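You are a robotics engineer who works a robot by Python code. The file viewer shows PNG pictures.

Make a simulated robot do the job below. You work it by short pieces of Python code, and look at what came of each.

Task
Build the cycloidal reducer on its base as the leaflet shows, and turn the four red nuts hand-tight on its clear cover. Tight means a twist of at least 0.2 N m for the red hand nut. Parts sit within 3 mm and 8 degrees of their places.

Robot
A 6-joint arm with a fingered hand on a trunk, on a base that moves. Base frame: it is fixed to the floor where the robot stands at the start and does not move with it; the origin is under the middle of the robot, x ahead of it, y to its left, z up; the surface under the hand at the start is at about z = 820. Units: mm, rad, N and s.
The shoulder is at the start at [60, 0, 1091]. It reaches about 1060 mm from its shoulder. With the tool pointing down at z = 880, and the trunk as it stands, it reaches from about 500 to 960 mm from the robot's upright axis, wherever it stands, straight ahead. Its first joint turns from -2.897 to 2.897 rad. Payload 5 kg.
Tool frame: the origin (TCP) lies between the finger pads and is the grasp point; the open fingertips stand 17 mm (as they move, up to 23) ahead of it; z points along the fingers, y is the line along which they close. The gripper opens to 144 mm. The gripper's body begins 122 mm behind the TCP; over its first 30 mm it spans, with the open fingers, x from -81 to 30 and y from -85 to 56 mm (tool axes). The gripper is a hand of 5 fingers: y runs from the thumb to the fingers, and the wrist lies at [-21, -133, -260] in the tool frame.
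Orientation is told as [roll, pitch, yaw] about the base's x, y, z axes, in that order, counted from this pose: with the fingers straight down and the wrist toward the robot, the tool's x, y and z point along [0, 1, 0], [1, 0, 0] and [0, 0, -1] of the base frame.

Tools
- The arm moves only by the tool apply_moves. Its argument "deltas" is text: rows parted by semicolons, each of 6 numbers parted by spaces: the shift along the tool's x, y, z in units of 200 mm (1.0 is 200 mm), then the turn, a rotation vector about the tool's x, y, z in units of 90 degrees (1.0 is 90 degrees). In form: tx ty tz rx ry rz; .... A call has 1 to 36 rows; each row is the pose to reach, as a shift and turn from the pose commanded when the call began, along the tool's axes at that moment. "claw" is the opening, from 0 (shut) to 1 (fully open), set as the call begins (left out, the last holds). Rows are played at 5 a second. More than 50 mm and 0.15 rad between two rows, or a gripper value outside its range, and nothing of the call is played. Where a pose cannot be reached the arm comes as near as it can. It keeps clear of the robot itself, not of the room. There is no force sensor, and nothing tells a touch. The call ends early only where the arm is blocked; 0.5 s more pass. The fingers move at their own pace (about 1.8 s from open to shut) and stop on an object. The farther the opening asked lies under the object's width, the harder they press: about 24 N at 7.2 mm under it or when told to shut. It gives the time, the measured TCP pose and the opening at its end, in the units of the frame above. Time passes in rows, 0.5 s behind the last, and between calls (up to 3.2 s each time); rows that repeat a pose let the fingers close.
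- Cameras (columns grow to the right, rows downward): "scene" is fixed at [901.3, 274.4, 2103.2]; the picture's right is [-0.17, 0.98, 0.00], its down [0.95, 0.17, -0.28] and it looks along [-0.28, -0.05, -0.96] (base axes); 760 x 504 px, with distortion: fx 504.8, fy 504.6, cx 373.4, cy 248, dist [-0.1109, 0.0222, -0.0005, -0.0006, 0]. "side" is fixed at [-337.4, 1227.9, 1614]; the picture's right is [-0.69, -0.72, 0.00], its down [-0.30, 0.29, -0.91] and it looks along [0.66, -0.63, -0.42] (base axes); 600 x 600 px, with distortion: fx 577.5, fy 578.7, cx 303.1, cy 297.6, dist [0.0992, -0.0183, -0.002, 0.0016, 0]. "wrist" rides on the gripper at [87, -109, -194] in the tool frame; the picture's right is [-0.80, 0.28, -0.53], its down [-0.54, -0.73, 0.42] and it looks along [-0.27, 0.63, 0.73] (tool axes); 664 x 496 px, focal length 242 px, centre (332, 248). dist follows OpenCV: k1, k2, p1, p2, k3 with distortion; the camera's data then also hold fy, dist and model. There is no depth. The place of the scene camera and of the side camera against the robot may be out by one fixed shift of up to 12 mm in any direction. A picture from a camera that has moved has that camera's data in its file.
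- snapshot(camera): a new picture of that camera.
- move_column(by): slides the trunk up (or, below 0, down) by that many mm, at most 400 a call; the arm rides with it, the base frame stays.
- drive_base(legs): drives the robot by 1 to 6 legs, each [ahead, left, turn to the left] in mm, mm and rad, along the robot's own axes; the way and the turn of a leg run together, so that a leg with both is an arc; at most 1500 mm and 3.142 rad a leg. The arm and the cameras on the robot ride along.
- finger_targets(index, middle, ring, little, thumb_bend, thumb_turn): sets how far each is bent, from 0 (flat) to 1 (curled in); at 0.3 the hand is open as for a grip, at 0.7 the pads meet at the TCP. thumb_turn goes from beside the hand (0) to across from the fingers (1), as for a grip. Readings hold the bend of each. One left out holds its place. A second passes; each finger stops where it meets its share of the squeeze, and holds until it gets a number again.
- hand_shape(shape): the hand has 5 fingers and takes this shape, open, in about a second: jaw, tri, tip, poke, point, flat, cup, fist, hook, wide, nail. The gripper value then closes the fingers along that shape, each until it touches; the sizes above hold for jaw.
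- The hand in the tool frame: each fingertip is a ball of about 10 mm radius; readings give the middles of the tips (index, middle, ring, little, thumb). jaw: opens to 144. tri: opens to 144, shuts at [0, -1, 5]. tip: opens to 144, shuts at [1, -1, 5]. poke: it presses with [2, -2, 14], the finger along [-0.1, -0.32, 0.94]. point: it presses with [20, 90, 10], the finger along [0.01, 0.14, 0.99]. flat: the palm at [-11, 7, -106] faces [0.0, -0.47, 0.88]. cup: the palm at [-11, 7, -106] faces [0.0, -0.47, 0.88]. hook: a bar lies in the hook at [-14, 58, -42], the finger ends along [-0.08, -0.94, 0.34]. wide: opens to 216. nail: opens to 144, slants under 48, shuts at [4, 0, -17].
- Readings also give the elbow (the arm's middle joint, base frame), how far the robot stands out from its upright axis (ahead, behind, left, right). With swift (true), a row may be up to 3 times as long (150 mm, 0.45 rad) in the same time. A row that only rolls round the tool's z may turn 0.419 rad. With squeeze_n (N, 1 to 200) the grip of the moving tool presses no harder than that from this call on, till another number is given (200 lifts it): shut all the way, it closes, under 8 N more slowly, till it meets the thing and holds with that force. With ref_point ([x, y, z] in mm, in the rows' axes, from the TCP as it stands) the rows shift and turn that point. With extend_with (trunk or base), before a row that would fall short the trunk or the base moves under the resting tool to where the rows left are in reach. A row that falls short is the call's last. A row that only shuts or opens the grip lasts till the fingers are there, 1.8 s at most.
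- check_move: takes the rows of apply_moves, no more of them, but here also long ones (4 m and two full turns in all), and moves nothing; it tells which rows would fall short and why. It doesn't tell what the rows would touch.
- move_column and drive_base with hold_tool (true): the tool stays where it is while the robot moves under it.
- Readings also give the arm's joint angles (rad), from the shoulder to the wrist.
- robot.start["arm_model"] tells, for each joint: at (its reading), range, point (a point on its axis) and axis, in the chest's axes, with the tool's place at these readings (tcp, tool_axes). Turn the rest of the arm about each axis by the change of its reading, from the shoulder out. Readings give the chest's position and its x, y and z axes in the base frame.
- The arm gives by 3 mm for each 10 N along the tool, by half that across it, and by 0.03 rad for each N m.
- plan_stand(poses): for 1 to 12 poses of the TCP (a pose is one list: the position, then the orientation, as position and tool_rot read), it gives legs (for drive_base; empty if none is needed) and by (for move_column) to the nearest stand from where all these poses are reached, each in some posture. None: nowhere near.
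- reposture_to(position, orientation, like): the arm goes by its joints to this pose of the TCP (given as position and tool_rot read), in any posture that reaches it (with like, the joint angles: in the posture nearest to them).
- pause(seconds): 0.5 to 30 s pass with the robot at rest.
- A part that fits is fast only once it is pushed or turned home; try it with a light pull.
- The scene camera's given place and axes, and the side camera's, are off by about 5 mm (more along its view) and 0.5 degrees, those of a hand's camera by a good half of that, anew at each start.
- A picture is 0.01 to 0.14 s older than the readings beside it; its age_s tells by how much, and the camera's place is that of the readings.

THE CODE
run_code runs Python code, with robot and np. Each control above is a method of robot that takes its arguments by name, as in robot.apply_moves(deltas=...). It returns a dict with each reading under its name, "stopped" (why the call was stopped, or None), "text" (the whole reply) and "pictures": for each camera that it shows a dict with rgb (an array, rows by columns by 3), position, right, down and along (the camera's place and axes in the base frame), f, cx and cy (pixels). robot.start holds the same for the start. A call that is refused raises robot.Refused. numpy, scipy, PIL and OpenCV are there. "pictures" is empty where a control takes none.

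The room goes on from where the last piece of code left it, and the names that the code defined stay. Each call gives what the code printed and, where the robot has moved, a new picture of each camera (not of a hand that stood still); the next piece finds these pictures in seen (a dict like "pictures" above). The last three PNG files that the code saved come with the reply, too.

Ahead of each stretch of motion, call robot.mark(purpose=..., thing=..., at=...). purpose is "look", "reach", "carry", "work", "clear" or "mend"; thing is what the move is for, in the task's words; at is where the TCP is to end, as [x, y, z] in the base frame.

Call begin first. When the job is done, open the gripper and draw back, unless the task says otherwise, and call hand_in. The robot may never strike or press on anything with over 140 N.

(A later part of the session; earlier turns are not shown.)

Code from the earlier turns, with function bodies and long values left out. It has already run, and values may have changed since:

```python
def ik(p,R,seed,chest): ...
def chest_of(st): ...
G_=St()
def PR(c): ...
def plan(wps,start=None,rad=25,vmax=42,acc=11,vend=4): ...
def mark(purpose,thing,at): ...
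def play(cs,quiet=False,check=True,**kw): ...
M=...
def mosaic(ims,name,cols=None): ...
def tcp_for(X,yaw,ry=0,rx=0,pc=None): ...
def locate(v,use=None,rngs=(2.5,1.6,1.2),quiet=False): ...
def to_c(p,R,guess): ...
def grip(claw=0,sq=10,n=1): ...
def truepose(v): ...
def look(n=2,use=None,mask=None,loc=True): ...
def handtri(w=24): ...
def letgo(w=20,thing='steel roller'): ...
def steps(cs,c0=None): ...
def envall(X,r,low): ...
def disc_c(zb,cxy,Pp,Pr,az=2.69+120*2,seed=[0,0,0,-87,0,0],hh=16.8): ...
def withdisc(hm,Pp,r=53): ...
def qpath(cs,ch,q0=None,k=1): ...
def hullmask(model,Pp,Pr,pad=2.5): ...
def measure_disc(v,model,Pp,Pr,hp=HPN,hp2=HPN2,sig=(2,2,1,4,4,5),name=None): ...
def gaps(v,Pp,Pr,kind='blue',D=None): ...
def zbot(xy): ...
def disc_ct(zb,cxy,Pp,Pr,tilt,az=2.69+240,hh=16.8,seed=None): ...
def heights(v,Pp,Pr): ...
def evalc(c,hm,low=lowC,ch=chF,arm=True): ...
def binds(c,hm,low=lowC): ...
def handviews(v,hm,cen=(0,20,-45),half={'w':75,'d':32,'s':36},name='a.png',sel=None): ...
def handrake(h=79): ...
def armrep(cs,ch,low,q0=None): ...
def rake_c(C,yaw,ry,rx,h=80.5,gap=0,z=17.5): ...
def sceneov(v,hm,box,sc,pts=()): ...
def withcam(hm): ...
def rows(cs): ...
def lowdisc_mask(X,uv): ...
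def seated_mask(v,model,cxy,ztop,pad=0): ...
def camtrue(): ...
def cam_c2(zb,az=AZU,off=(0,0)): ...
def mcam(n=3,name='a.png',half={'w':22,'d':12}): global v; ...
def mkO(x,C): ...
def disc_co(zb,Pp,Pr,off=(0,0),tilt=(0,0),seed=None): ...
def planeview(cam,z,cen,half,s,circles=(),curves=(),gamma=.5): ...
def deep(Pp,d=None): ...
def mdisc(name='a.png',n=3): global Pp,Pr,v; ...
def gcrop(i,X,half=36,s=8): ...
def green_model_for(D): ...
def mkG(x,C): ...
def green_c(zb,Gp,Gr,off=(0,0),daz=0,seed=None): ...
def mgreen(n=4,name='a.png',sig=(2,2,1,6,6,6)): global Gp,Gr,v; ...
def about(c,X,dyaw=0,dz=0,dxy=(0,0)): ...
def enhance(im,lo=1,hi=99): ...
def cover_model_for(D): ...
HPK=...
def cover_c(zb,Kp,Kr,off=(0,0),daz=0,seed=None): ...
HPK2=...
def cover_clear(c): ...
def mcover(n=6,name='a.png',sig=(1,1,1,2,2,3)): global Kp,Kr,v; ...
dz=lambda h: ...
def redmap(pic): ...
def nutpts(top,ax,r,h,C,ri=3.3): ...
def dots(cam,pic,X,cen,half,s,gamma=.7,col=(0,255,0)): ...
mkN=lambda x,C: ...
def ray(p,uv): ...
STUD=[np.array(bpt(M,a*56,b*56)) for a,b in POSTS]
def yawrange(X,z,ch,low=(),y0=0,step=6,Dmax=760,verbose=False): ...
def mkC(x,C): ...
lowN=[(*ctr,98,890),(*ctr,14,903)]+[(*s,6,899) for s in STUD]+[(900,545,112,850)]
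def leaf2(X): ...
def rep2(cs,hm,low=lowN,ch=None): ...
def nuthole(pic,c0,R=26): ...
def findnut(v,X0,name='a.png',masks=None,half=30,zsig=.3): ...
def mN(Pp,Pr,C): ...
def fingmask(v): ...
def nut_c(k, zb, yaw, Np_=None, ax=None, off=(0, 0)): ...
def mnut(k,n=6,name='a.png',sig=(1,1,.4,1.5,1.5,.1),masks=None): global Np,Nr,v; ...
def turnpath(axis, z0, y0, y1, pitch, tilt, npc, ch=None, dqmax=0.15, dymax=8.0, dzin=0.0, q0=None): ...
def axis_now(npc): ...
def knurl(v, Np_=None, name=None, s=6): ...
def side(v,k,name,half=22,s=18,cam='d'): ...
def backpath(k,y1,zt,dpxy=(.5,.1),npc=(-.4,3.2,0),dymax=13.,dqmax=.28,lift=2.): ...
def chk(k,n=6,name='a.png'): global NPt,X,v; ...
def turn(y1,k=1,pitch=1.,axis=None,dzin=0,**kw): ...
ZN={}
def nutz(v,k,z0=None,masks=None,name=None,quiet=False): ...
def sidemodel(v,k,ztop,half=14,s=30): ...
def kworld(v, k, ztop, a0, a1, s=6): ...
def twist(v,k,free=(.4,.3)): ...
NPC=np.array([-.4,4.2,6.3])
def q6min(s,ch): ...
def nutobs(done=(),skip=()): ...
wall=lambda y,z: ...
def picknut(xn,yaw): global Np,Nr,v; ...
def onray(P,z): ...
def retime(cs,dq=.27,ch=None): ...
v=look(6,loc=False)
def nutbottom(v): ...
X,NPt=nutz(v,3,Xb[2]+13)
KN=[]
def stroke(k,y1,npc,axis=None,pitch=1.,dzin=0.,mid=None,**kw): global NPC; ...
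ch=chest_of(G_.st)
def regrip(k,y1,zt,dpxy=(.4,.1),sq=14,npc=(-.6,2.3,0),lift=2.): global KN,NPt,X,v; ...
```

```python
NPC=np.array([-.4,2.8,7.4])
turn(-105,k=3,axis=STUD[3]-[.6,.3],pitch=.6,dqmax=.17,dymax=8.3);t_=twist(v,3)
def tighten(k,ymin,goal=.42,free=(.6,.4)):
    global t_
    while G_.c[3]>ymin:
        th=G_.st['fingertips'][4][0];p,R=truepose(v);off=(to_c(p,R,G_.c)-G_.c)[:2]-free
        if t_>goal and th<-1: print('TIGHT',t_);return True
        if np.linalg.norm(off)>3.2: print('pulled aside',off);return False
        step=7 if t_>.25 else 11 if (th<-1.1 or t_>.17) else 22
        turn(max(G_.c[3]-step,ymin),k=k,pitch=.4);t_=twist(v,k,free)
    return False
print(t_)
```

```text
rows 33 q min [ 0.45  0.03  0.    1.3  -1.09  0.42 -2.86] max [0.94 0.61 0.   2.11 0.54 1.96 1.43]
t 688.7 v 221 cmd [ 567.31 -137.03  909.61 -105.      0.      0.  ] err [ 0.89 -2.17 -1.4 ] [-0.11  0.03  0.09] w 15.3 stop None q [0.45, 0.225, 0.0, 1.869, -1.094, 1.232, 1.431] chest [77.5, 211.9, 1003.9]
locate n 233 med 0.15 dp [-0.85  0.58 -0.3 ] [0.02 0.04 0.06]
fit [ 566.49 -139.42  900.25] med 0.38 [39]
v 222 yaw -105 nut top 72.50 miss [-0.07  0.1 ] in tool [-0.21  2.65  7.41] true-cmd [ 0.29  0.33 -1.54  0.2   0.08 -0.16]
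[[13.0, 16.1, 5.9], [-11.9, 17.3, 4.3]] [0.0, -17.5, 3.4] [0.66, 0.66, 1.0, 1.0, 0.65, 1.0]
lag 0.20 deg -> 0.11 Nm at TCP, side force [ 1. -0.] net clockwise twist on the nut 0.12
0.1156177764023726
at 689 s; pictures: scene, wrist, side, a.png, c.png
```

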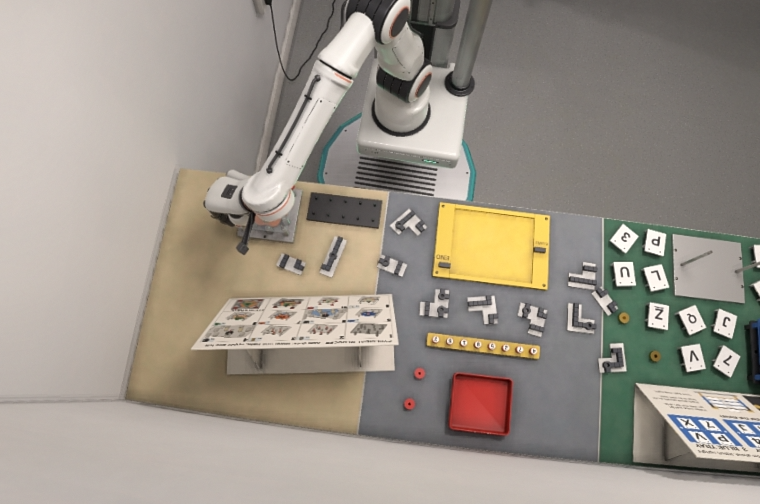

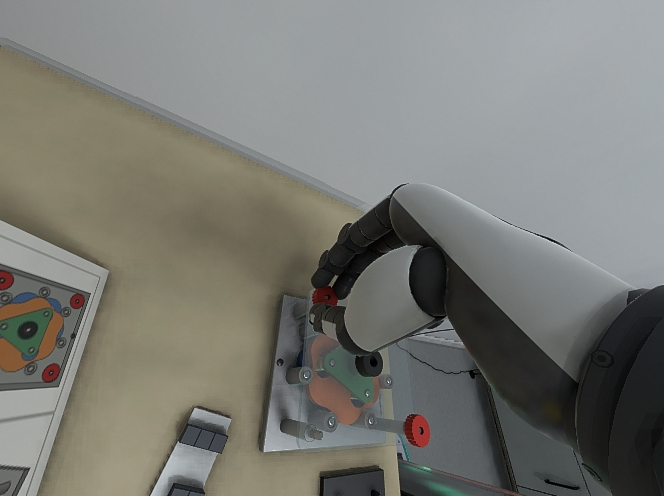

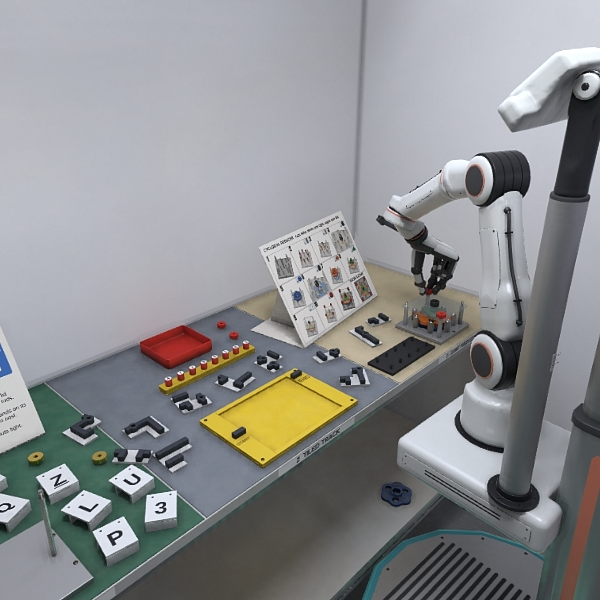

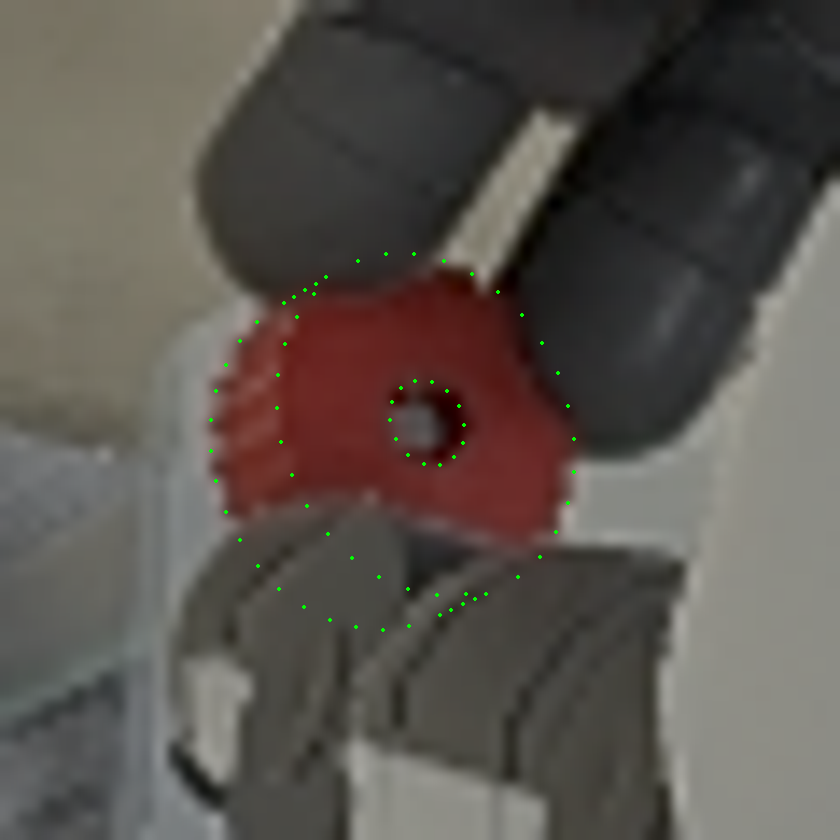

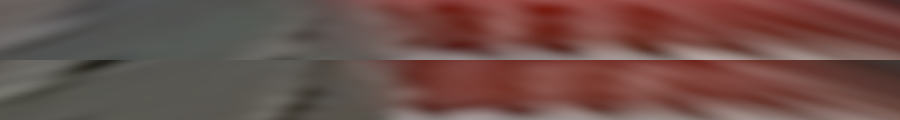

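```python
t_=0;print(tighten(3,-254))
```

```text
rows 7 q min [ 0.44  0.23  0.    1.68 -1.12  1.24  1.43] max [ 0.45  0.36  0.    1.86 -1.09  1.57  1.56]
t 690.4 v 222 cmd [ 568.21 -137.64  909.58 -127.      0.      0.  ] err [-1.21  0.44 -2.48] [-0.47  0.14  0.03] w 15.4 stop None q [0.435, 0.36, 0.0, 1.686, -1.124, 1.567, 1.564] chest [77.8, 211.9, 1003.9]
locate n 231 med 0.15 dp [ 0.26 -0.1  -0.01] [0.05 0.02 0.07]
fit [ 566.53 -139.29  900.69] med 0.25 [38]
v 223 yaw -127 nut top 72.87 miss [-0.03  0.11] in tool [-0.27  2.72  7.19] true-cmd [ 0.43  0.47 -1.38  0.15  0.08 -0.37]
[[13.7, 15.5, 5.0], [-13.3, 16.8, 5.2]] [0.4, -17.7, 2.9] [0.67, 0.67, 1.0, 1.0, 0.65, 1.0]
lag 0.15 deg -> 0.09 Nm at TCP, side force [ 1. -0.] net clockwise twist on the nut 0.09
rows 7 q min [ 0.44  0.36  0.    1.48 -1.14  1.57  1.56] max [ 0.46  0.5   0.    1.68 -1.12  1.89  1.65]
t 692.0 v 223 cmd [ 568.81 -138.53  909.56 -149.      0.      0.  ] err [-1.81 -0.07 -1.86] [-0.29 -0.18  0.32] w 14.9 stop None q [0.459, 0.494, 0.0, 1.487, -1.133, 1.874, 1.662] chest [77.6, 211.8, 1003.9]
locate n 197 med 0.19 dp [ 0.76  1.36 -0.16] [ 0.01 -0.01  0.11]
fit [ 566.71 -139.03  900.54] med 0.38 [39]
v 224 yaw -149 nut top 72.54 miss [0.03 0.29] in tool [-0.52  2.62  7.19] true-cmd [ 0.51  0.45 -1.65  0.41  0.31  0.02]
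[[13.4, 14.8, 5.9], [-13.3, 16.8, 5.2]] [-0.9, -18.1, 3.3] [0.67, 0.66, 1.0, 1.0, 0.65, 1.0]
lag 0.41 deg -> 0.24 Nm at TCP, side force [ 1. -0.] net clockwise twist on the nut 0.24
rows 4 q min [ 0.46  0.5   0.    1.38 -1.15  1.89  1.65] max [ 0.48  0.56  0.    1.48 -1.14  2.04  1.7 ]
t 693.2 v 224 cmd [ 568.97 -139.05  909.54 -160.      0.      0.  ] err [-1.67  0.25 -1.84] [ 0.1   0.22 -0.03] w 13.8 stop None q [0.48, 0.569, 0.0, 1.372, -1.152, 2.047, 1.691] chest [77.7, 211.9, 1003.9]
locate n 142 med 0.17 dp [ 0.86  0.41 -0.14] [0.   0.   0.09]
fit [ 566.67 -139.21  900.5 ] med 0.35 [33]
v 225 yaw -160 nut top 72.55 miss [0.03 0.08] in tool [-0.39  3.06  7.42] true-cmd [ 0.9   0.48 -1.41  0.11 -0.13 -0.24]
[[12.9, 12.4, 5.0], [-12.7, 15.5, 4.0]] [-0.2, -15.1, 3.5] [0.7, 0.68, 1.0, 1.0, 0.66, 1.0]
lag 0.11 deg -> 0.07 Nm at TCP, side force [-2. -0.] net clockwise twist on the nut 0.07
rows 7 q min [ 0.48  0.56  0.    1.19 -1.17  2.04  1.7 ] max [ 0.54  0.68  0.    1.38 -1.15  2.33  1.78]
t 694.7 v 225 cmd [ 568.99 -140.13  909.52 -182.      0.      0.  ] err [-0.09  0.03 -1.52] [-0.17  0.12  0.25] w 13.6 stop None q [0.534, 0.682, 0.0, 1.189, -1.173, 2.332, 1.78] chest [77.8, 211.8, 1003.9]
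locate n 90 med 0.15 dp [ 0.3  -0.55 -0.35] [-0.   -0.02  0.03]
fit [ 566.83 -139.39  900.41] med 0.27 [31]
v 226 yaw -182 nut top 72.16 miss [-0.01 -0.02] in tool [-1.    3.56  7.87] true-cmd [ 1.35 -0.3  -1.32  0.3   0.17 -0.14]
[[12.9, 12.4, 5.0], [-12.0, 15.6, 4.8]] [-0.8, -15.8, 2.1] [0.7, 0.68, 1.0, 1.0, 0.66, 1.0]
lag 0.30 deg -> 0.18 Nm at TCP, side force [-4.  4.] net clockwise twist on the nut 0.17
rows 7 q min [ 0.54  0.68  0.    1.04 -1.17  2.33  1.78] max [ 0.6   0.77  0.    1.19 -1.16  2.57  1.9 ]
t 696.4 v 226 cmd [ 568.6  -141.14  909.49 -204.      0.      0.  ] err [-0.2  -0.46 -0.79] [-0.31  0.14  0.53] w 12.0 stop None q [0.602, 0.768, 0.0, 1.045, -1.168, 2.567, 1.904] chest [77.7, 211.6, 1003.9]
locate n 148 med 0.17 dp [ 0.1   1.09 -0.93] [-0.04  0.02  0.05]
fit [ 566.9  -138.92  900.02] med 0.62 [32]
v 227 yaw -204 nut top 72.30 miss [0.25 0.14] in tool [-1.14  2.95  7.67] true-cmd [ 0.73 -0.23 -1.35  0.57  0.41 -0.01]
[[13.7, 11.2, 5.1], [-12.0, 15.6, 4.8]] [-1.6, -14.6, 3.1] [0.7, 0.67, 1.0, 1.0, 0.66, 1.0]
lag 0.57 deg -> 0.33 Nm at TCP, side force [-1.  3.] net clockwise twist on the nut 0.32
rows 3 q min [ 0.6   0.77  0.    1.01 -1.16  2.57  1.9 ] max [ 0.63  0.79  0.    1.04 -1.14  2.62  1.97]
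t 697.2 v 227 cmd [ 568.4  -141.42  909.49 -211.      0.      0.  ] err [-0.3  -0.38 -1.09] [-0.19  0.24  0.48] w 12.3 stop None q [0.627, 0.789, 0.0, 1.012, -1.15, 2.623, 1.96] chest [77.7, 211.6, 1003.9]
locate n 159 med 0.21 dp [ 0.17  0.58 -0.35] [-0.03  0.02  0.06]
fit [ 566.79 -139.31  900.43] med 0.27 [32]
v 228 yaw -211 nut top 72.30 miss [-0. -0.] in tool [-1.11  3.26  7.6 ] true-cmd [ 0.68 -0.49 -1.42  0.55  0.32 -0.1 ]
[[13.7, 11.2, 5.1], [-12.0, 15.6, 4.8]] [-1.8, -14.7, 2.4] [0.7, 0.67, 1.0, 1.0, 0.66, 1.0]
lag 0.55 deg -> 0.32 Nm at TCP, side force [-0.  5.] net clockwise twist on the nut 0.31
rows 3 q min [ 0.63  0.79  0.    0.99 -1.14  2.62  1.97] max [ 0.65  0.8   0.    1.01 -1.1   2.65  2.05]
t 698.0 v 228 cmd [ 568.16 -141.67  909.48 -218.      0.      0.  ] err [-1.86 -0.33 -0.78] [-0.21  0.38  0.72] w 11.7 stop None q [0.649, 0.801, 0.0, 0.991, -1.114, 2.655, 2.037] chest [77.7, 211.5, 1003.9]
locate n 173 med 0.22 dp [ 1.06  0.58 -0.12] [-0.03  0.01  0.07]
fit [ 566.49 -139.28  900.61] med 0.37 [31]
v 229 yaw -218 nut top 72.63 miss [-0.28 -0.08] in tool [-1.24  3.43  8.06] true-cmd [ 0.4  -0.77 -0.62  0.74  0.43 -0.15]
[[13.1, 10.2, 5.2], [-13.3, 16.0, 5.1]] [-1.8, -16.2, 3.1] [0.7, 0.67, 1.0, 1.0, 0.66, 1.0]
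lag 0.74 deg -> 0.43 Nm at TCP, side force [1. 6.] net clockwise twist on the nut 0.42
rows 3 q min [ 0.65  0.8   0.    0.98 -1.1   2.65  2.05] max [ 0.68  0.81  0.    0.99 -1.03  2.65  2.15]
t 699.0 v 229 cmd [ 567.9  -141.9   909.47 -225.      0.      0.  ] err [-2.   -2.5  -1.07] [-0.24  0.08  0.39] w 11.9 stop None q [0.677, 0.803, 0.0, 0.988, -1.035, 2.641, 2.152] chest [77.2, 211.5, 1003.9]
locate n 197 med 0.19 dp [1.13 0.51 0.36] [-0.01  0.04  0.02]
fit [ 566.73 -139.4   900.75] med 0.37 [26]
v 230 yaw -225 nut top 72.51 miss [-0.08 -0.01] in tool [-2.82  3.26  7.96] true-cmd [-0.82 -1.71 -0.81  0.42  0.26  0.07]
[[12.1, 8.9, 4.3], [-13.3, 16.0, 5.1]] [9.7, -13.0, 1.8] [0.71, 0.67, 1.0, 1.0, 0.66, 0.99]
lag 0.42 deg -> 0.24 Nm at TCP, side force [ 8. 12.] net clockwise twist on the nut 0.21
rows 4 q min [ 0.68  0.8   0.    0.98 -1.04  2.6   2.15] max [ 0.71  0.81  0.    0.99 -0.89  2.65  2.36]
t 700.3 v 230 cmd [ 567.44 -142.18  909.46 -236.      0.      0.  ] err [-5.44 -1.02 -0.06] [-0.18  0.16  0.39] w 8.2 stop None q [0.717, 0.799, 0.0, 0.99, -0.904, 2.602, 2.346] chest [75.9, 212.0, 1004.9]
locate n 239 med 0.21 dp [ 1.26 -0.49 -0.12] [-0.    0.03  0.04]
fit [ 566.8  -139.32  901.2 ] med 0.33 [25]
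v 231 yaw -236 nut top 73.05 miss [-0.  0.] in tool [-4.78  3.68  8.81] true-cmd [-2.49 -2.86  0.59  0.42  0.2   0.1 ]
[[11.7, 4.9, 3.4], [-12.9, 17.9, 6.1]] [5.4, -15.3, 4.1] [0.71, 0.65, 1.0, 1.0, 0.67, 1.0]
lag 0.42 deg -> 0.24 Nm at TCP, side force [17. 18.] net clockwise twist on the nut 0.18
pulled aside [-3.09 -3.26]
False
at 700 s; pictures: scene, wrist, side, a.png, c.png
```

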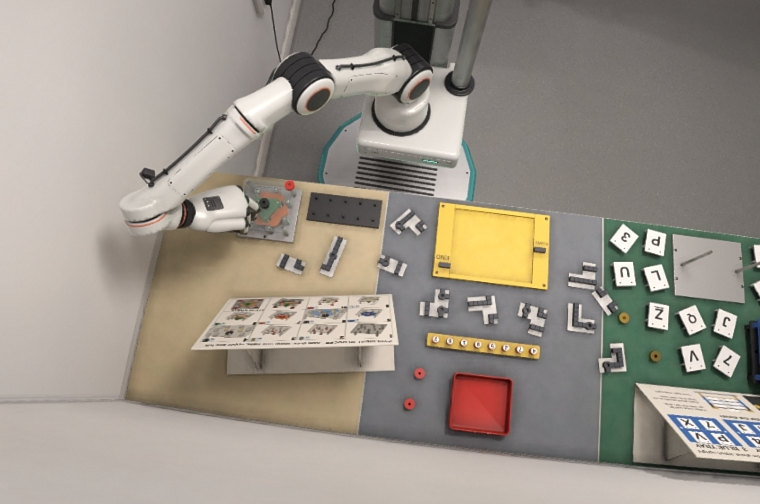

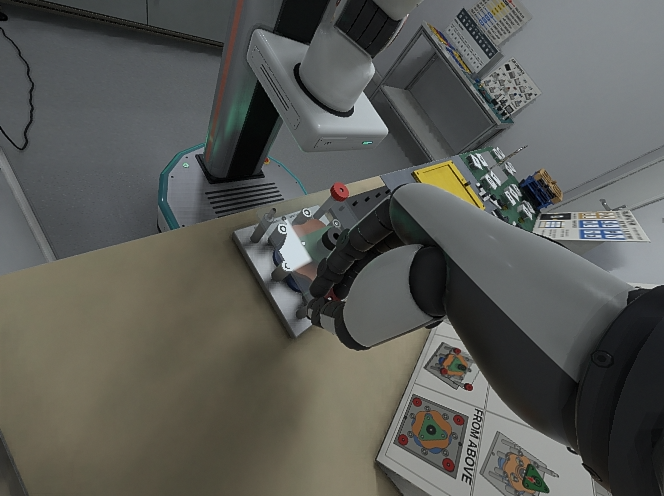

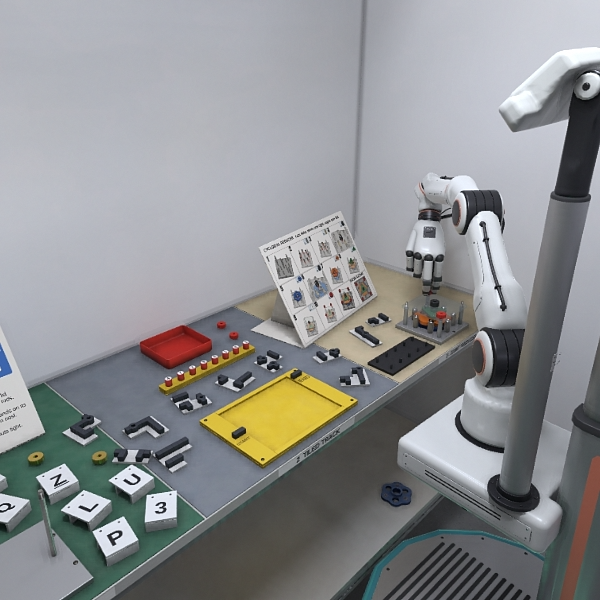

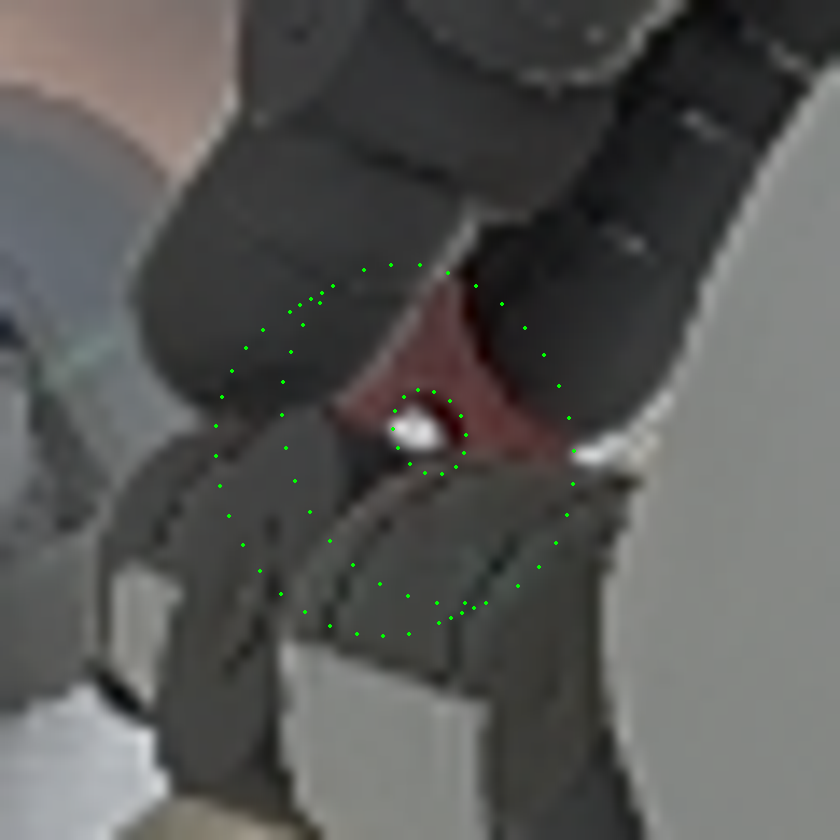

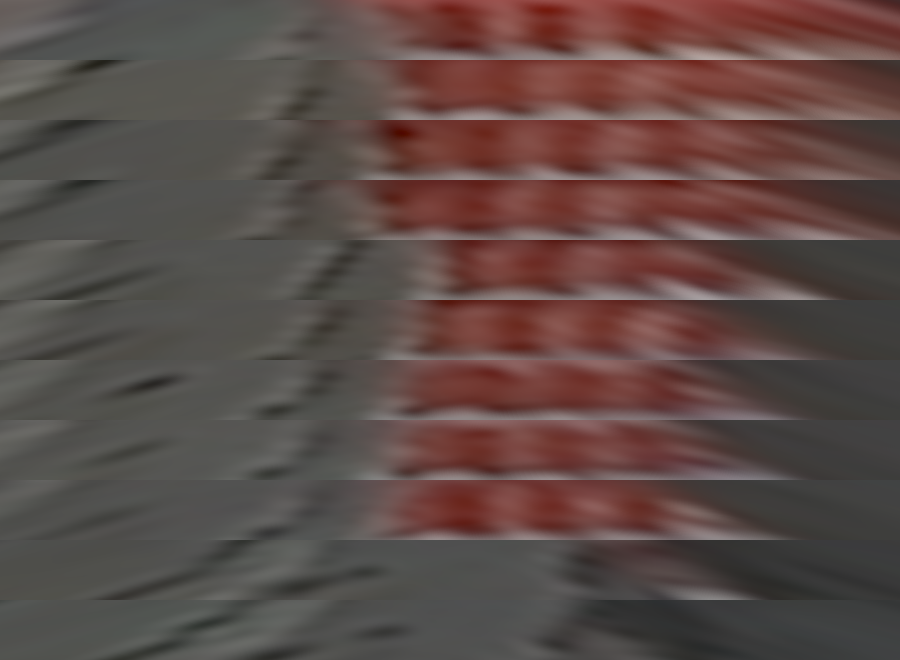

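```python
ZN[3]=M['bz']+72.6
regrip(3,-200,907.6,dpxy=(.7,.2),sq=24,npc=(-.4,3.4,0),lift=1.5);chk(3);t_=twist(v,3)
va=v;Xa=X.copy();NPC=np.array([-.4,3.4,6.])
turn(-216,k=3,pitch=0);t_=twist(v,3)
a0=-208+90-20;mosaic([kworld(va,3,Xa[2],a0,a0+130),kworld(v,3,X[2],a0,a0+130)],'b.png',1)
```

```text
t 702.0 v 231 cmd [ 567.44 -142.18  909.46 -236.      0.      0.  ] err [ 0.16  1.28 -0.96] [ 0.06  0.11 -0.13] w 38.7 stop None q [0.714, 0.806, 0.0, 0.983, -0.899, 2.608, 2.351] chest [77.4, 212.4, 1002.1]
rows 7 q min [ 0.6   0.76  0.    0.99 -1.16  2.56  1.9 ] max [ 0.7   0.8   0.    1.06 -0.93  2.65  2.3 ]
t 703.8 v 231 cmd [ 569.16 -141.07  907.6  -200.      0.      0.  ] err [0.34 2.17 0.8 ] [-0.08  0.27 -0.2 ] w 38.9 stop None q [0.59, 0.761, 0.0, 1.061, -1.176, 2.548, 1.871] chest [77.2, 212.7, 1002.2]
locate n 143 med 0.13 dp [ 0.25  0.74 -0.46] [-0.03 -0.    0.08]
fit [ 566.74 -139.16  900.57] med 0.36 [60]
v 232 yaw -200 nut top 72.65 miss [0.04 0.02] in tool [1.5  2.74 6.93] true-cmd [ 0.8   2.23  0.14 -0.08  0.1  -0.26]
t 705.3 v 232 cmd [ 569.16 -141.07  907.6  -200.      0.      0.  ] err [-0.76  1.87  0.3 ] [ 0.03 -0.07 -0.43] w 6.1 stop None q [0.592, 0.757, 0.0, 1.063, -1.171, 2.543, 1.876] chest [77.0, 212.8, 1002.1]
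[13.7, 13.2, 6.2] [0.0, -16.3, 4.0]
locate n 148 med 0.17 dp [ 0.38  0.51 -0.02] [-0.03  0.01  0.06]
fit [ 566.81 -139.37  900.62] med 0.43 [35]
v 233 yaw -200 nut top 72.40 miss [-0.01 -0.01] in tool [1.46 2.42 7.7 ] true-cmd [ 0.4   2.27  0.68 -0.27 -0.01  0.02]
[[13.7, 13.2, 6.2], [-12.6, 13.6, 5.1]] [0.0, -16.3, 4.0] [0.67, 0.69, 0.96, 0.97, 0.68, 1.0]
lag -0.27 deg -> -0.15 Nm at TCP, side force [ -0. -11.] net clockwise twist on the nut -0.12
rows 5 q min [ 0.59  0.76  0.    0.99 -1.18  2.55  1.87] max [ 0.65  0.8   0.    1.05 -1.12  2.66  2.01]
t 706.8 v 233 cmd [ 568.62 -141.86  907.6  -216.      0.      0.  ] err [2.68 1.96 2.4 ] [ 0.26 -0.33  0.1 ] w 2.7 stop None q [0.644, 0.801, 0.0, 0.986, -1.119, 2.658, 2.009] chest [77.7, 212.5, 1002.2]
locate n 179 med 0.16 dp [ 0.52 -0.43 -0.15] [-0.03  0.01  0.08]
fit [ 566.96 -139.41  900.93] med 0.36 [40]
v 234 yaw -216 nut top 72.60 miss [0.13 0.04] in tool [2.19 5.3  9.03] true-cmd [ 3.84  1.21  2.22  0.16 -0.32  0.11]
[[14.6, 13.6, 6.7], [-14.3, 5.8, 3.5]] [-3.8, -10.5, 3.3] [0.66, 0.71, 1.0, 1.0, 0.69, 1.0]
lag 0.16 deg -> 0.09 Nm at TCP, side force [-19.  -5.] net clockwise twist on the nut 0.15
at 707 s; pictures: scene, wrist, side, a.png, c.png, b.png
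```

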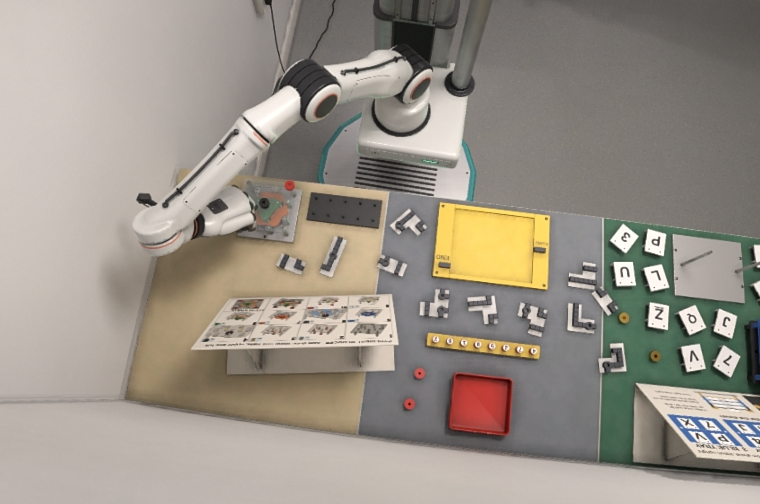

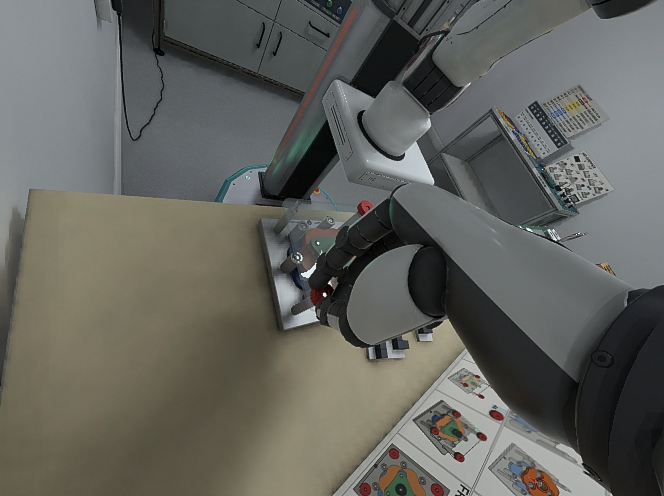

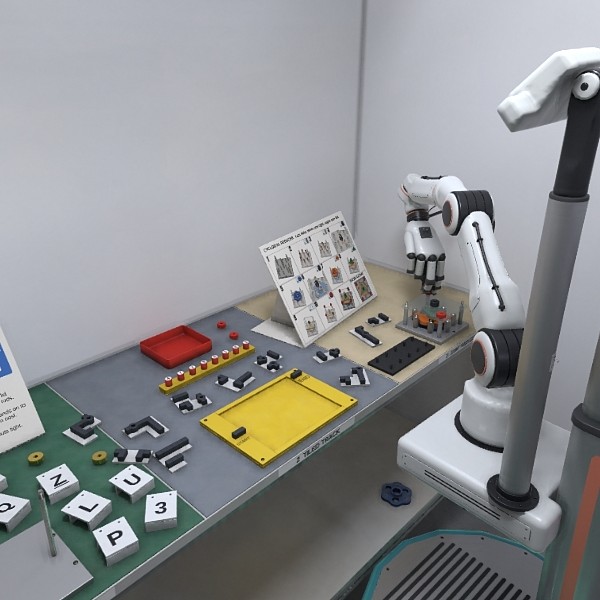

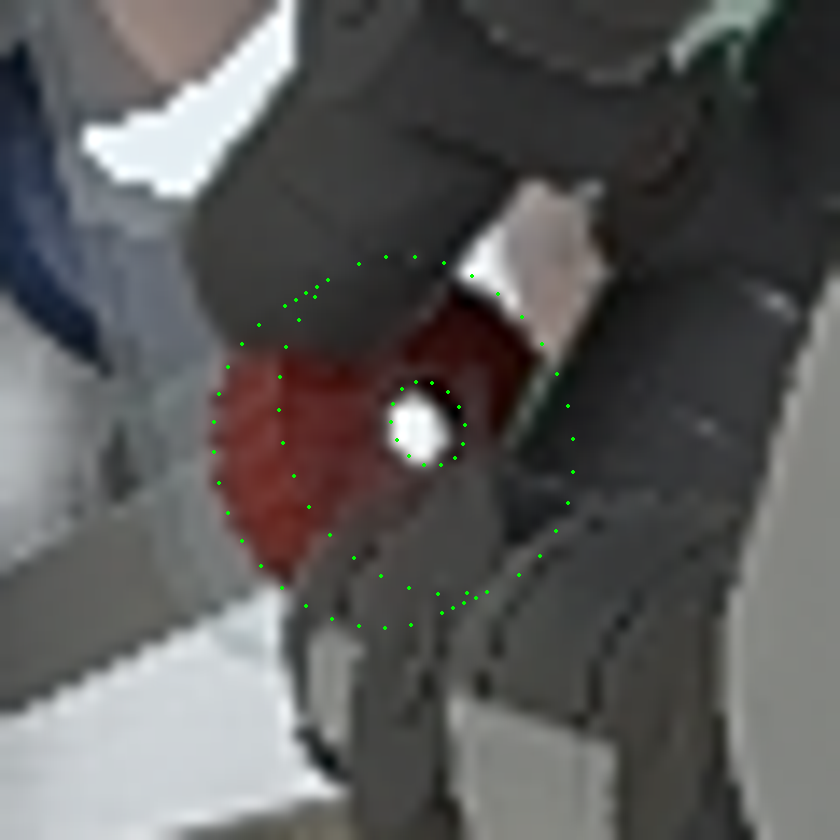

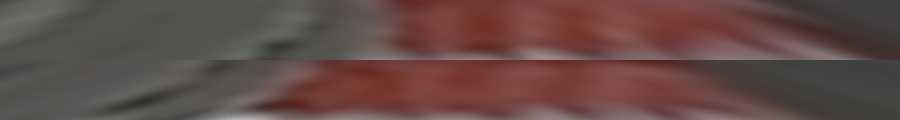

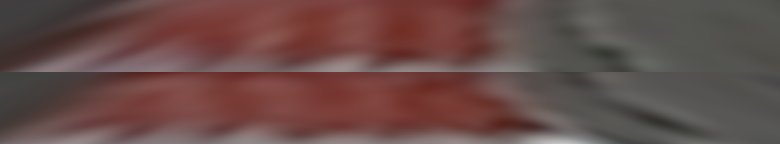

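```python
letgo(40,'red nut')
v=look(8,loc=False);v['mask']=[HPK];locate(v);X,NPt=nutz(v,3,masks=[HPK]);twist(v,3)
def kphase(i,k,a0,a1,masks):
    w_=G_.views[i];zz=ZN[k];X_,_=nutz(w_,k,M['bz']+72.6,masks=masks,quiet=True);ZN[k]=zz;return kworld(w_,k,X_[2],a0,a1)
ids=[224,225,226,227,228,229,232,233,234,235]
a0=-160
mosaic([kphase(i,3,a0,a0+170,[HPK] if i in (232,235) else [HPK2]) for i in ids],'b.png',1)
print([(i,round(G_.views[i]['c'][3])) for i in ids])
```

```text
t 708.5 v 234 cmd [ 568.62 -141.86  907.6  -216.      0.      0.  ] err [-2.22  2.36  0.1 ] [ 0.16  0.52 -0.07] w 40.6 stop None q [0.644, 0.805, 0.0, 0.99, -1.134, 2.669, 2.005] chest [77.2, 212.5, 1002.1]
locate n 170 med 0.21 dp [ 0.87 -0.12 -0.04] [-0.02 -0.01  0.07]
fit [ 566.68 -139.13  900.79] med 0.38 [64]
v 235 yaw -216 nut top 72.94 miss [-0.06 -0.02] in tool [0.43 2.21 7.06] true-cmd [ 0.22  1.53  0.55 -0.02  0.15 -0.52]
lag -0.02 deg -> -0.01 Nm at TCP, side force [ 1. -7.] net clockwise twist on the nut 0.00
fit [ 566.67 -139.03  900.48] med 0.36 [39]
fit [ 566.68 -139.21  900.51] med 0.35 [33]
fit [ 566.84 -139.39  900.43] med 0.28 [31]
fit [ 566.84 -139.12  900.4 ] med 0.5 [33]
fit [ 566.81 -139.35  900.5 ] med 0.27 [31]
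fit [ 566.5  -139.33  900.7 ] med 0.38 [31]
fit [ 566.74 -139.16  900.57] med 0.36 [60]
fit [ 566.81 -139.36  900.61] med 0.43 [35]
fit [ 566.97 -139.44  900.99] med 0.35 [40]
fit [ 566.68 -139.13  900.79] med 0.38 [64]
[(224, -149), (225, -160), (226, -182), (227, -204), (228, -211), (229, -218), (232, -200), (233, -200), (234, -216), (235, -216)]
at 709 s; pictures: scene, wrist, side, b.png
```

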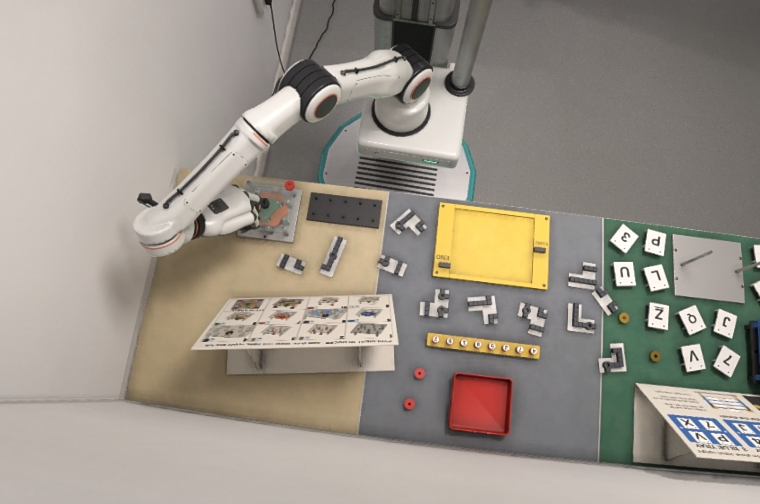

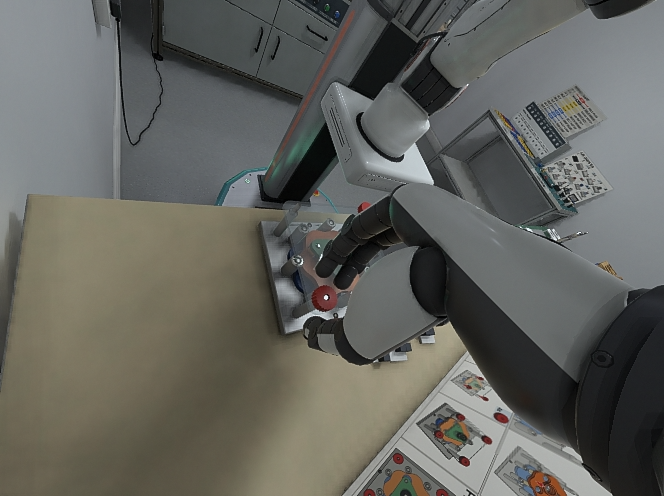

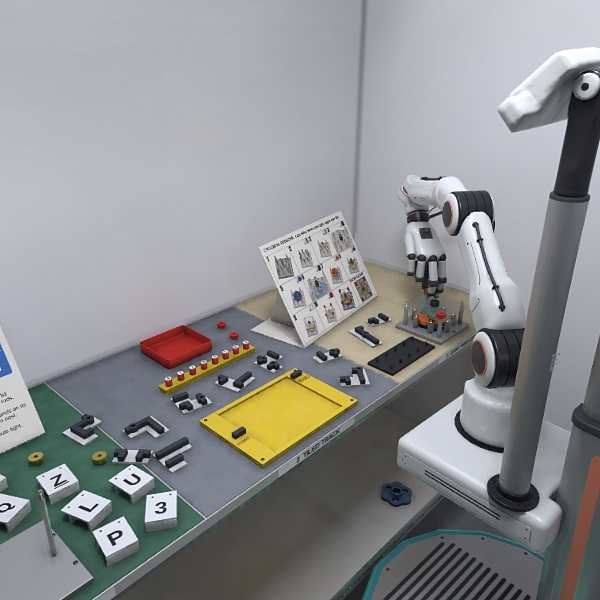

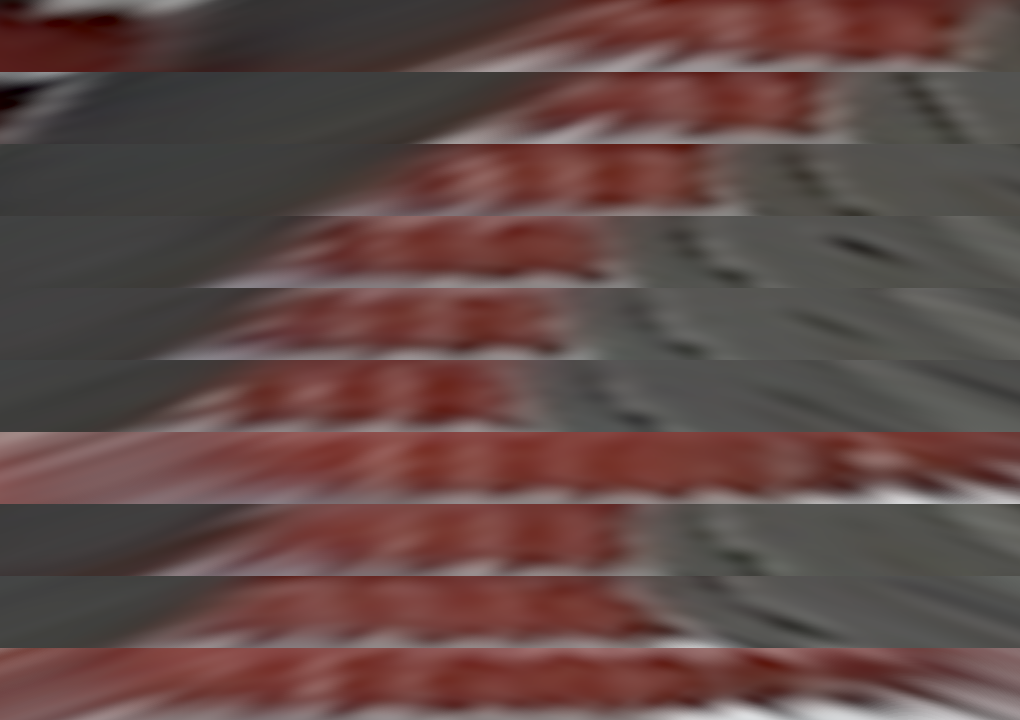

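```python
def leanpose(k,yaw,rx,d,off,npc=(-.5,3.6),ztop=72.8): return tcp_for(np.r_[STUD[k],M['bz']+ztop]-off,yaw,0,rx,pc=np.r_[npc,d])
OFF=np.array([.6,1.0,-.7]);ch=chest_of(G_.st)
for y in (-165,-180,-195,-205):
    c=leanpose(3,y,-8,4.6,OFF);q,e=ik(*PR(c),G_.st['joint angles'],ch);print(y,q,e<1e-4,evalc(c,handtri(40),lowN,ch))
c0=G_.c.copy();c1=leanpose(3,-166,-8,4.8,OFF)
cs=plan([c0+[0,0,2,3,0,-.5],leanpose(3,-176,-8,7,OFF,npc=(0,2)),c1],rad=8,vmax=40,acc=11,vend=8);print(len(cs),steps(cs).max(0))
mark('reach','red nut',c1);play(cs)
v=look(6,loc=False);v['mask']=[HPK];locate(v);X,NPt=nutz(v,3,masks=[HPK],name='b.png');twist(v,3);print(G_.st['fingertips'])
```

```text
-165 [ 0.45  0.7   0.    1.22 -1.36  2.32  1.59] True (array([115.09, 264.7 , 153.03, 121.85,  -2.3 ,  67.66]), np.float64(672.16251762552), np.float64(142.21359456539957))
-180 [ 0.5   0.8   0.    1.04 -1.47  2.62  1.52] True (array([113.39, 255.7 , 112.75, 130.38,   1.16,  67.66]), np.float64(701.7614305195663), np.float64(139.0982187011909))
-195 [ 0.56  0.88  0.    0.91 -1.81  3.14  1.23] False (array([123.33, 258.5 ,  79.14, 155.75,   4.2 ,  67.66]), np.float64(723.9101795965479), nan)
-205 [ 0.6   0.88  0.    0.91 -1.71  3.14  1.38] False (array([139.42, 266.86,  61.59, 175.25,   4.46,  67.66]), np.float64(734.1351098895335), nan)
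11 [1.35 0.11]
t 711.1 v 235 cmd [ 570.43 -139.79  905.92 -166.      0.     -8.  ] err [ 0.37  0.69 -2.42] [ 0.26  0.14 -0.08] w 40.3 stop None q [0.457, 0.71, 0.0, 1.206, -1.36, 2.342, 1.59] chest [77.5, 212.7, 1002.1]
locate n 106 med 0.24 dp [0.32 1.05 0.25] [-0.    0.01  0.07]
fit [ 566.81 -139.12  900.74] med 0.3 [58]
v 236 yaw -166 nut top 72.63 miss [0.06 0.19] in tool [0.08 5.15 3.83] true-cmd [ 1.9   2.08 -2.05 -0.   -0.25 -0.16]
lag -0.00 deg -> -0.00 Nm at TCP, side force [ -8. -10.] net clockwise twist on the nut 0.04
[[13.5, 30.5, 6.2], [-11.7, 30.3, 4.8], [-34.3, -9.4, -78.9], [-51.6, -11.1, -88.7], [0.0, -31.9, 3.8]]
at 711 s; pictures: scene, wrist, side, b.png
```

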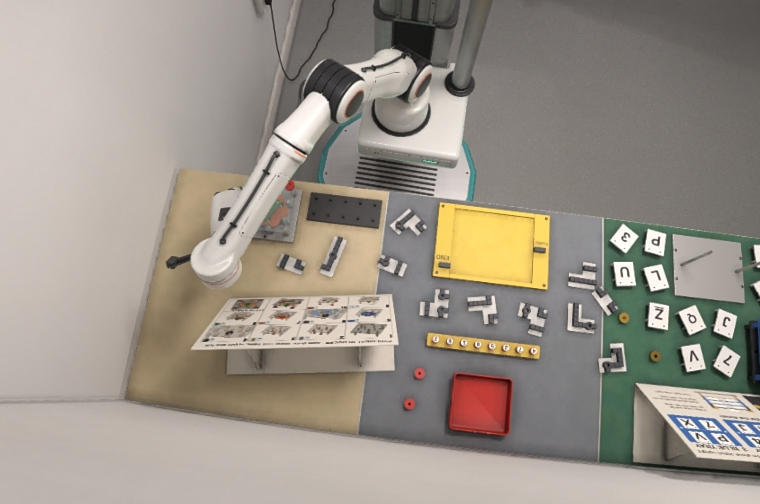

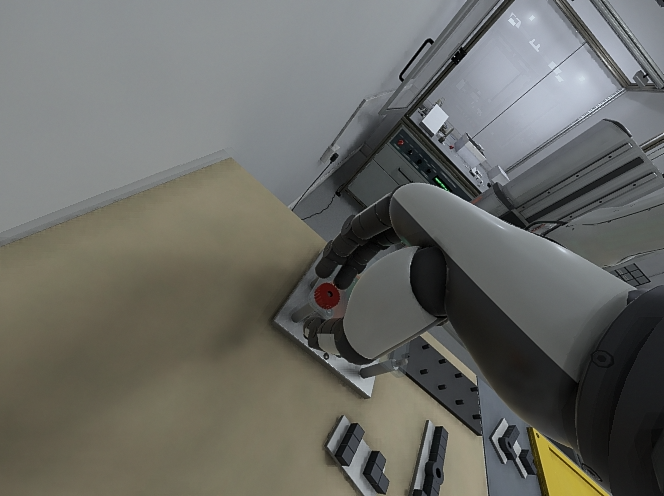

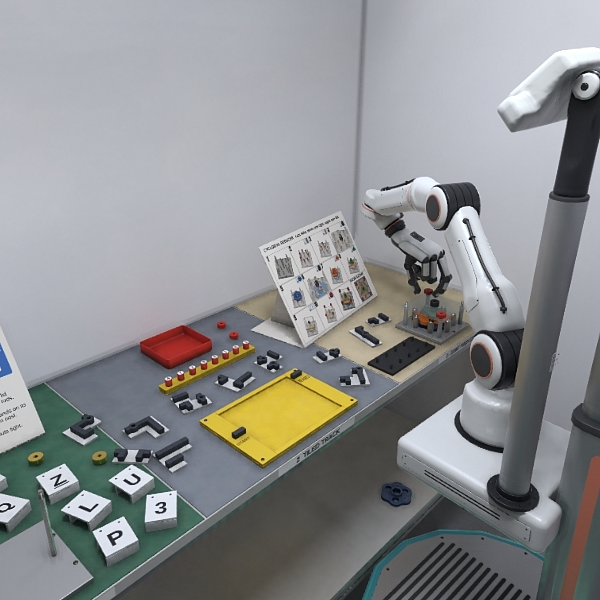

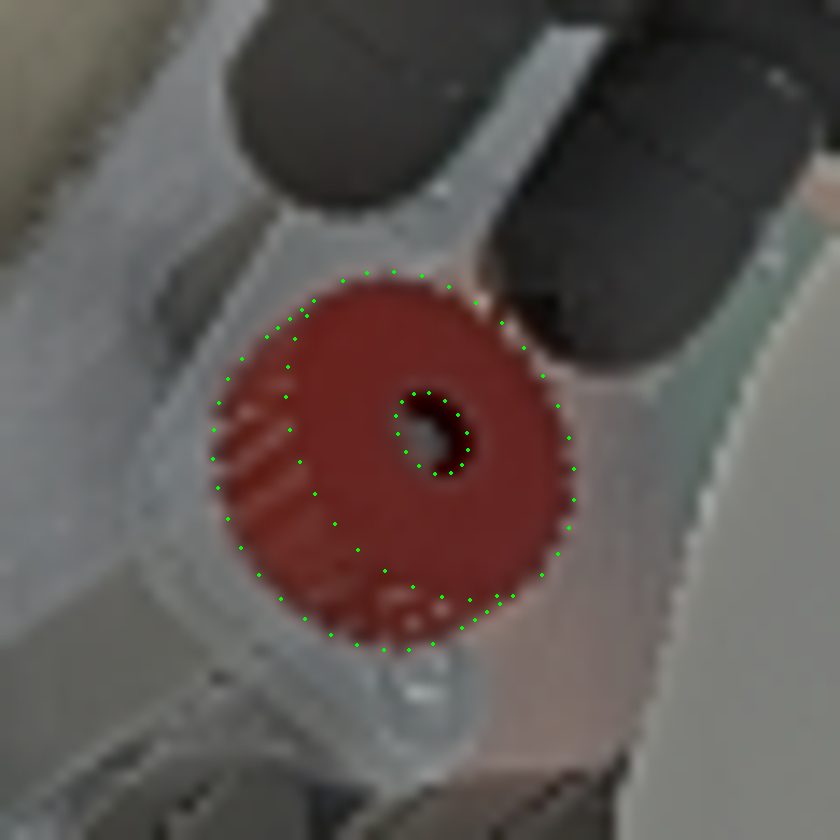

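```python
OFF=np.array([1.7,1.8,-1.9]);c1=leanpose(3,-156,-8,4.5,OFF,npc=(-.5,4.),ztop=72.65)
play(list(np.linspace(G_.c,c1,4)[1:]))
v=look(6,loc=False);v['mask']=[HPK];locate(v);X,NPt=nutz(v,3,masks=[HPK]);FREE=(to_c(*truepose(v),G_.c)-G_.c);twist(v,3,FREE[:2])
mark('work','red nut',G_.c);grip(0,24,2);KN=[];chk(3);t_=twist(v,3,FREE[:2])
NPC=np.array([-.5,4.,4.5]);va=v;Xa=X.copy()
if G_.st['width']>12:
    turn(-171,k=3,pitch=0);t_=twist(v,3,FREE[:2])
    a0=-165+90-20;mosaic([kworld(va,3,Xa[2],a0,a0+130),kworld(v,3,X[2],a0,a0+130)],'b.png',1)
```

```text
t 712.7 v 236 cmd [ 569.5  -139.72  906.62 -156.      0.     -8.  ] err [ 0.1   1.22 -2.52] [ 0.18  0.16 -0.16] w 40.3 stop None q [0.431, 0.632, 0.0, 1.332, -1.312, 2.152, 1.614] chest [77.5, 212.7, 1002.1]
locate n 172 med 0.18 dp [ 0.32  0.56 -0.08] [ 0.01 -0.01  0.05]
fit [ 566.76 -139.28  900.67] med 0.33 [60]
v 237 yaw -156 nut top 72.55 miss [0.01 0.05] in tool [-0.5   3.59  3.88] true-cmd [ 1.27  1.63 -2.56 -0.05 -0.24  0.  ]
lag -0.05 deg -> -0.03 Nm at TCP, side force [-0. -0.] net clockwise twist on the nut -0.03
t 714.4 v 237 cmd [ 569.5  -139.72  906.62 -156.      0.     -8.  ] err [0.7  1.92 0.78] [ 0.14 -0.17 -0.02] w 3.8 stop None q [0.429, 0.628, 0.0, 1.328, -1.316, 2.157, 1.611] chest [77.6, 212.2, 1003.0]
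[14.6, 11.3, 7.4] [0.0, -14.2, 3.3]
locate n 183 med 0.17 dp [ 0.23  0.78 -0.16] [ 0.01 -0.01  0.05]
fit [ 566.75 -139.18  900.7 ] med 0.31 [30]
v 238 yaw -156 nut top 72.62 miss [0.02 0.15] in tool [-0.21  3.96  7.31] true-cmd [ 1.91  2.34  0.87 -0.02 -0.05  0.18]
[[14.6, 11.3, 7.4], [-12.6, 14.1, 5.2]] [0.0, -14.2, 3.3] [0.68, 0.68, 0.96, 0.97, 0.68, 1.0]
lag -0.02 deg -> -0.01 Nm at TCP, side force [-4. -4.] net clockwise twist on the nut -0.00
at 714 s; pictures: scene, wrist, side, a.png, c.png
```

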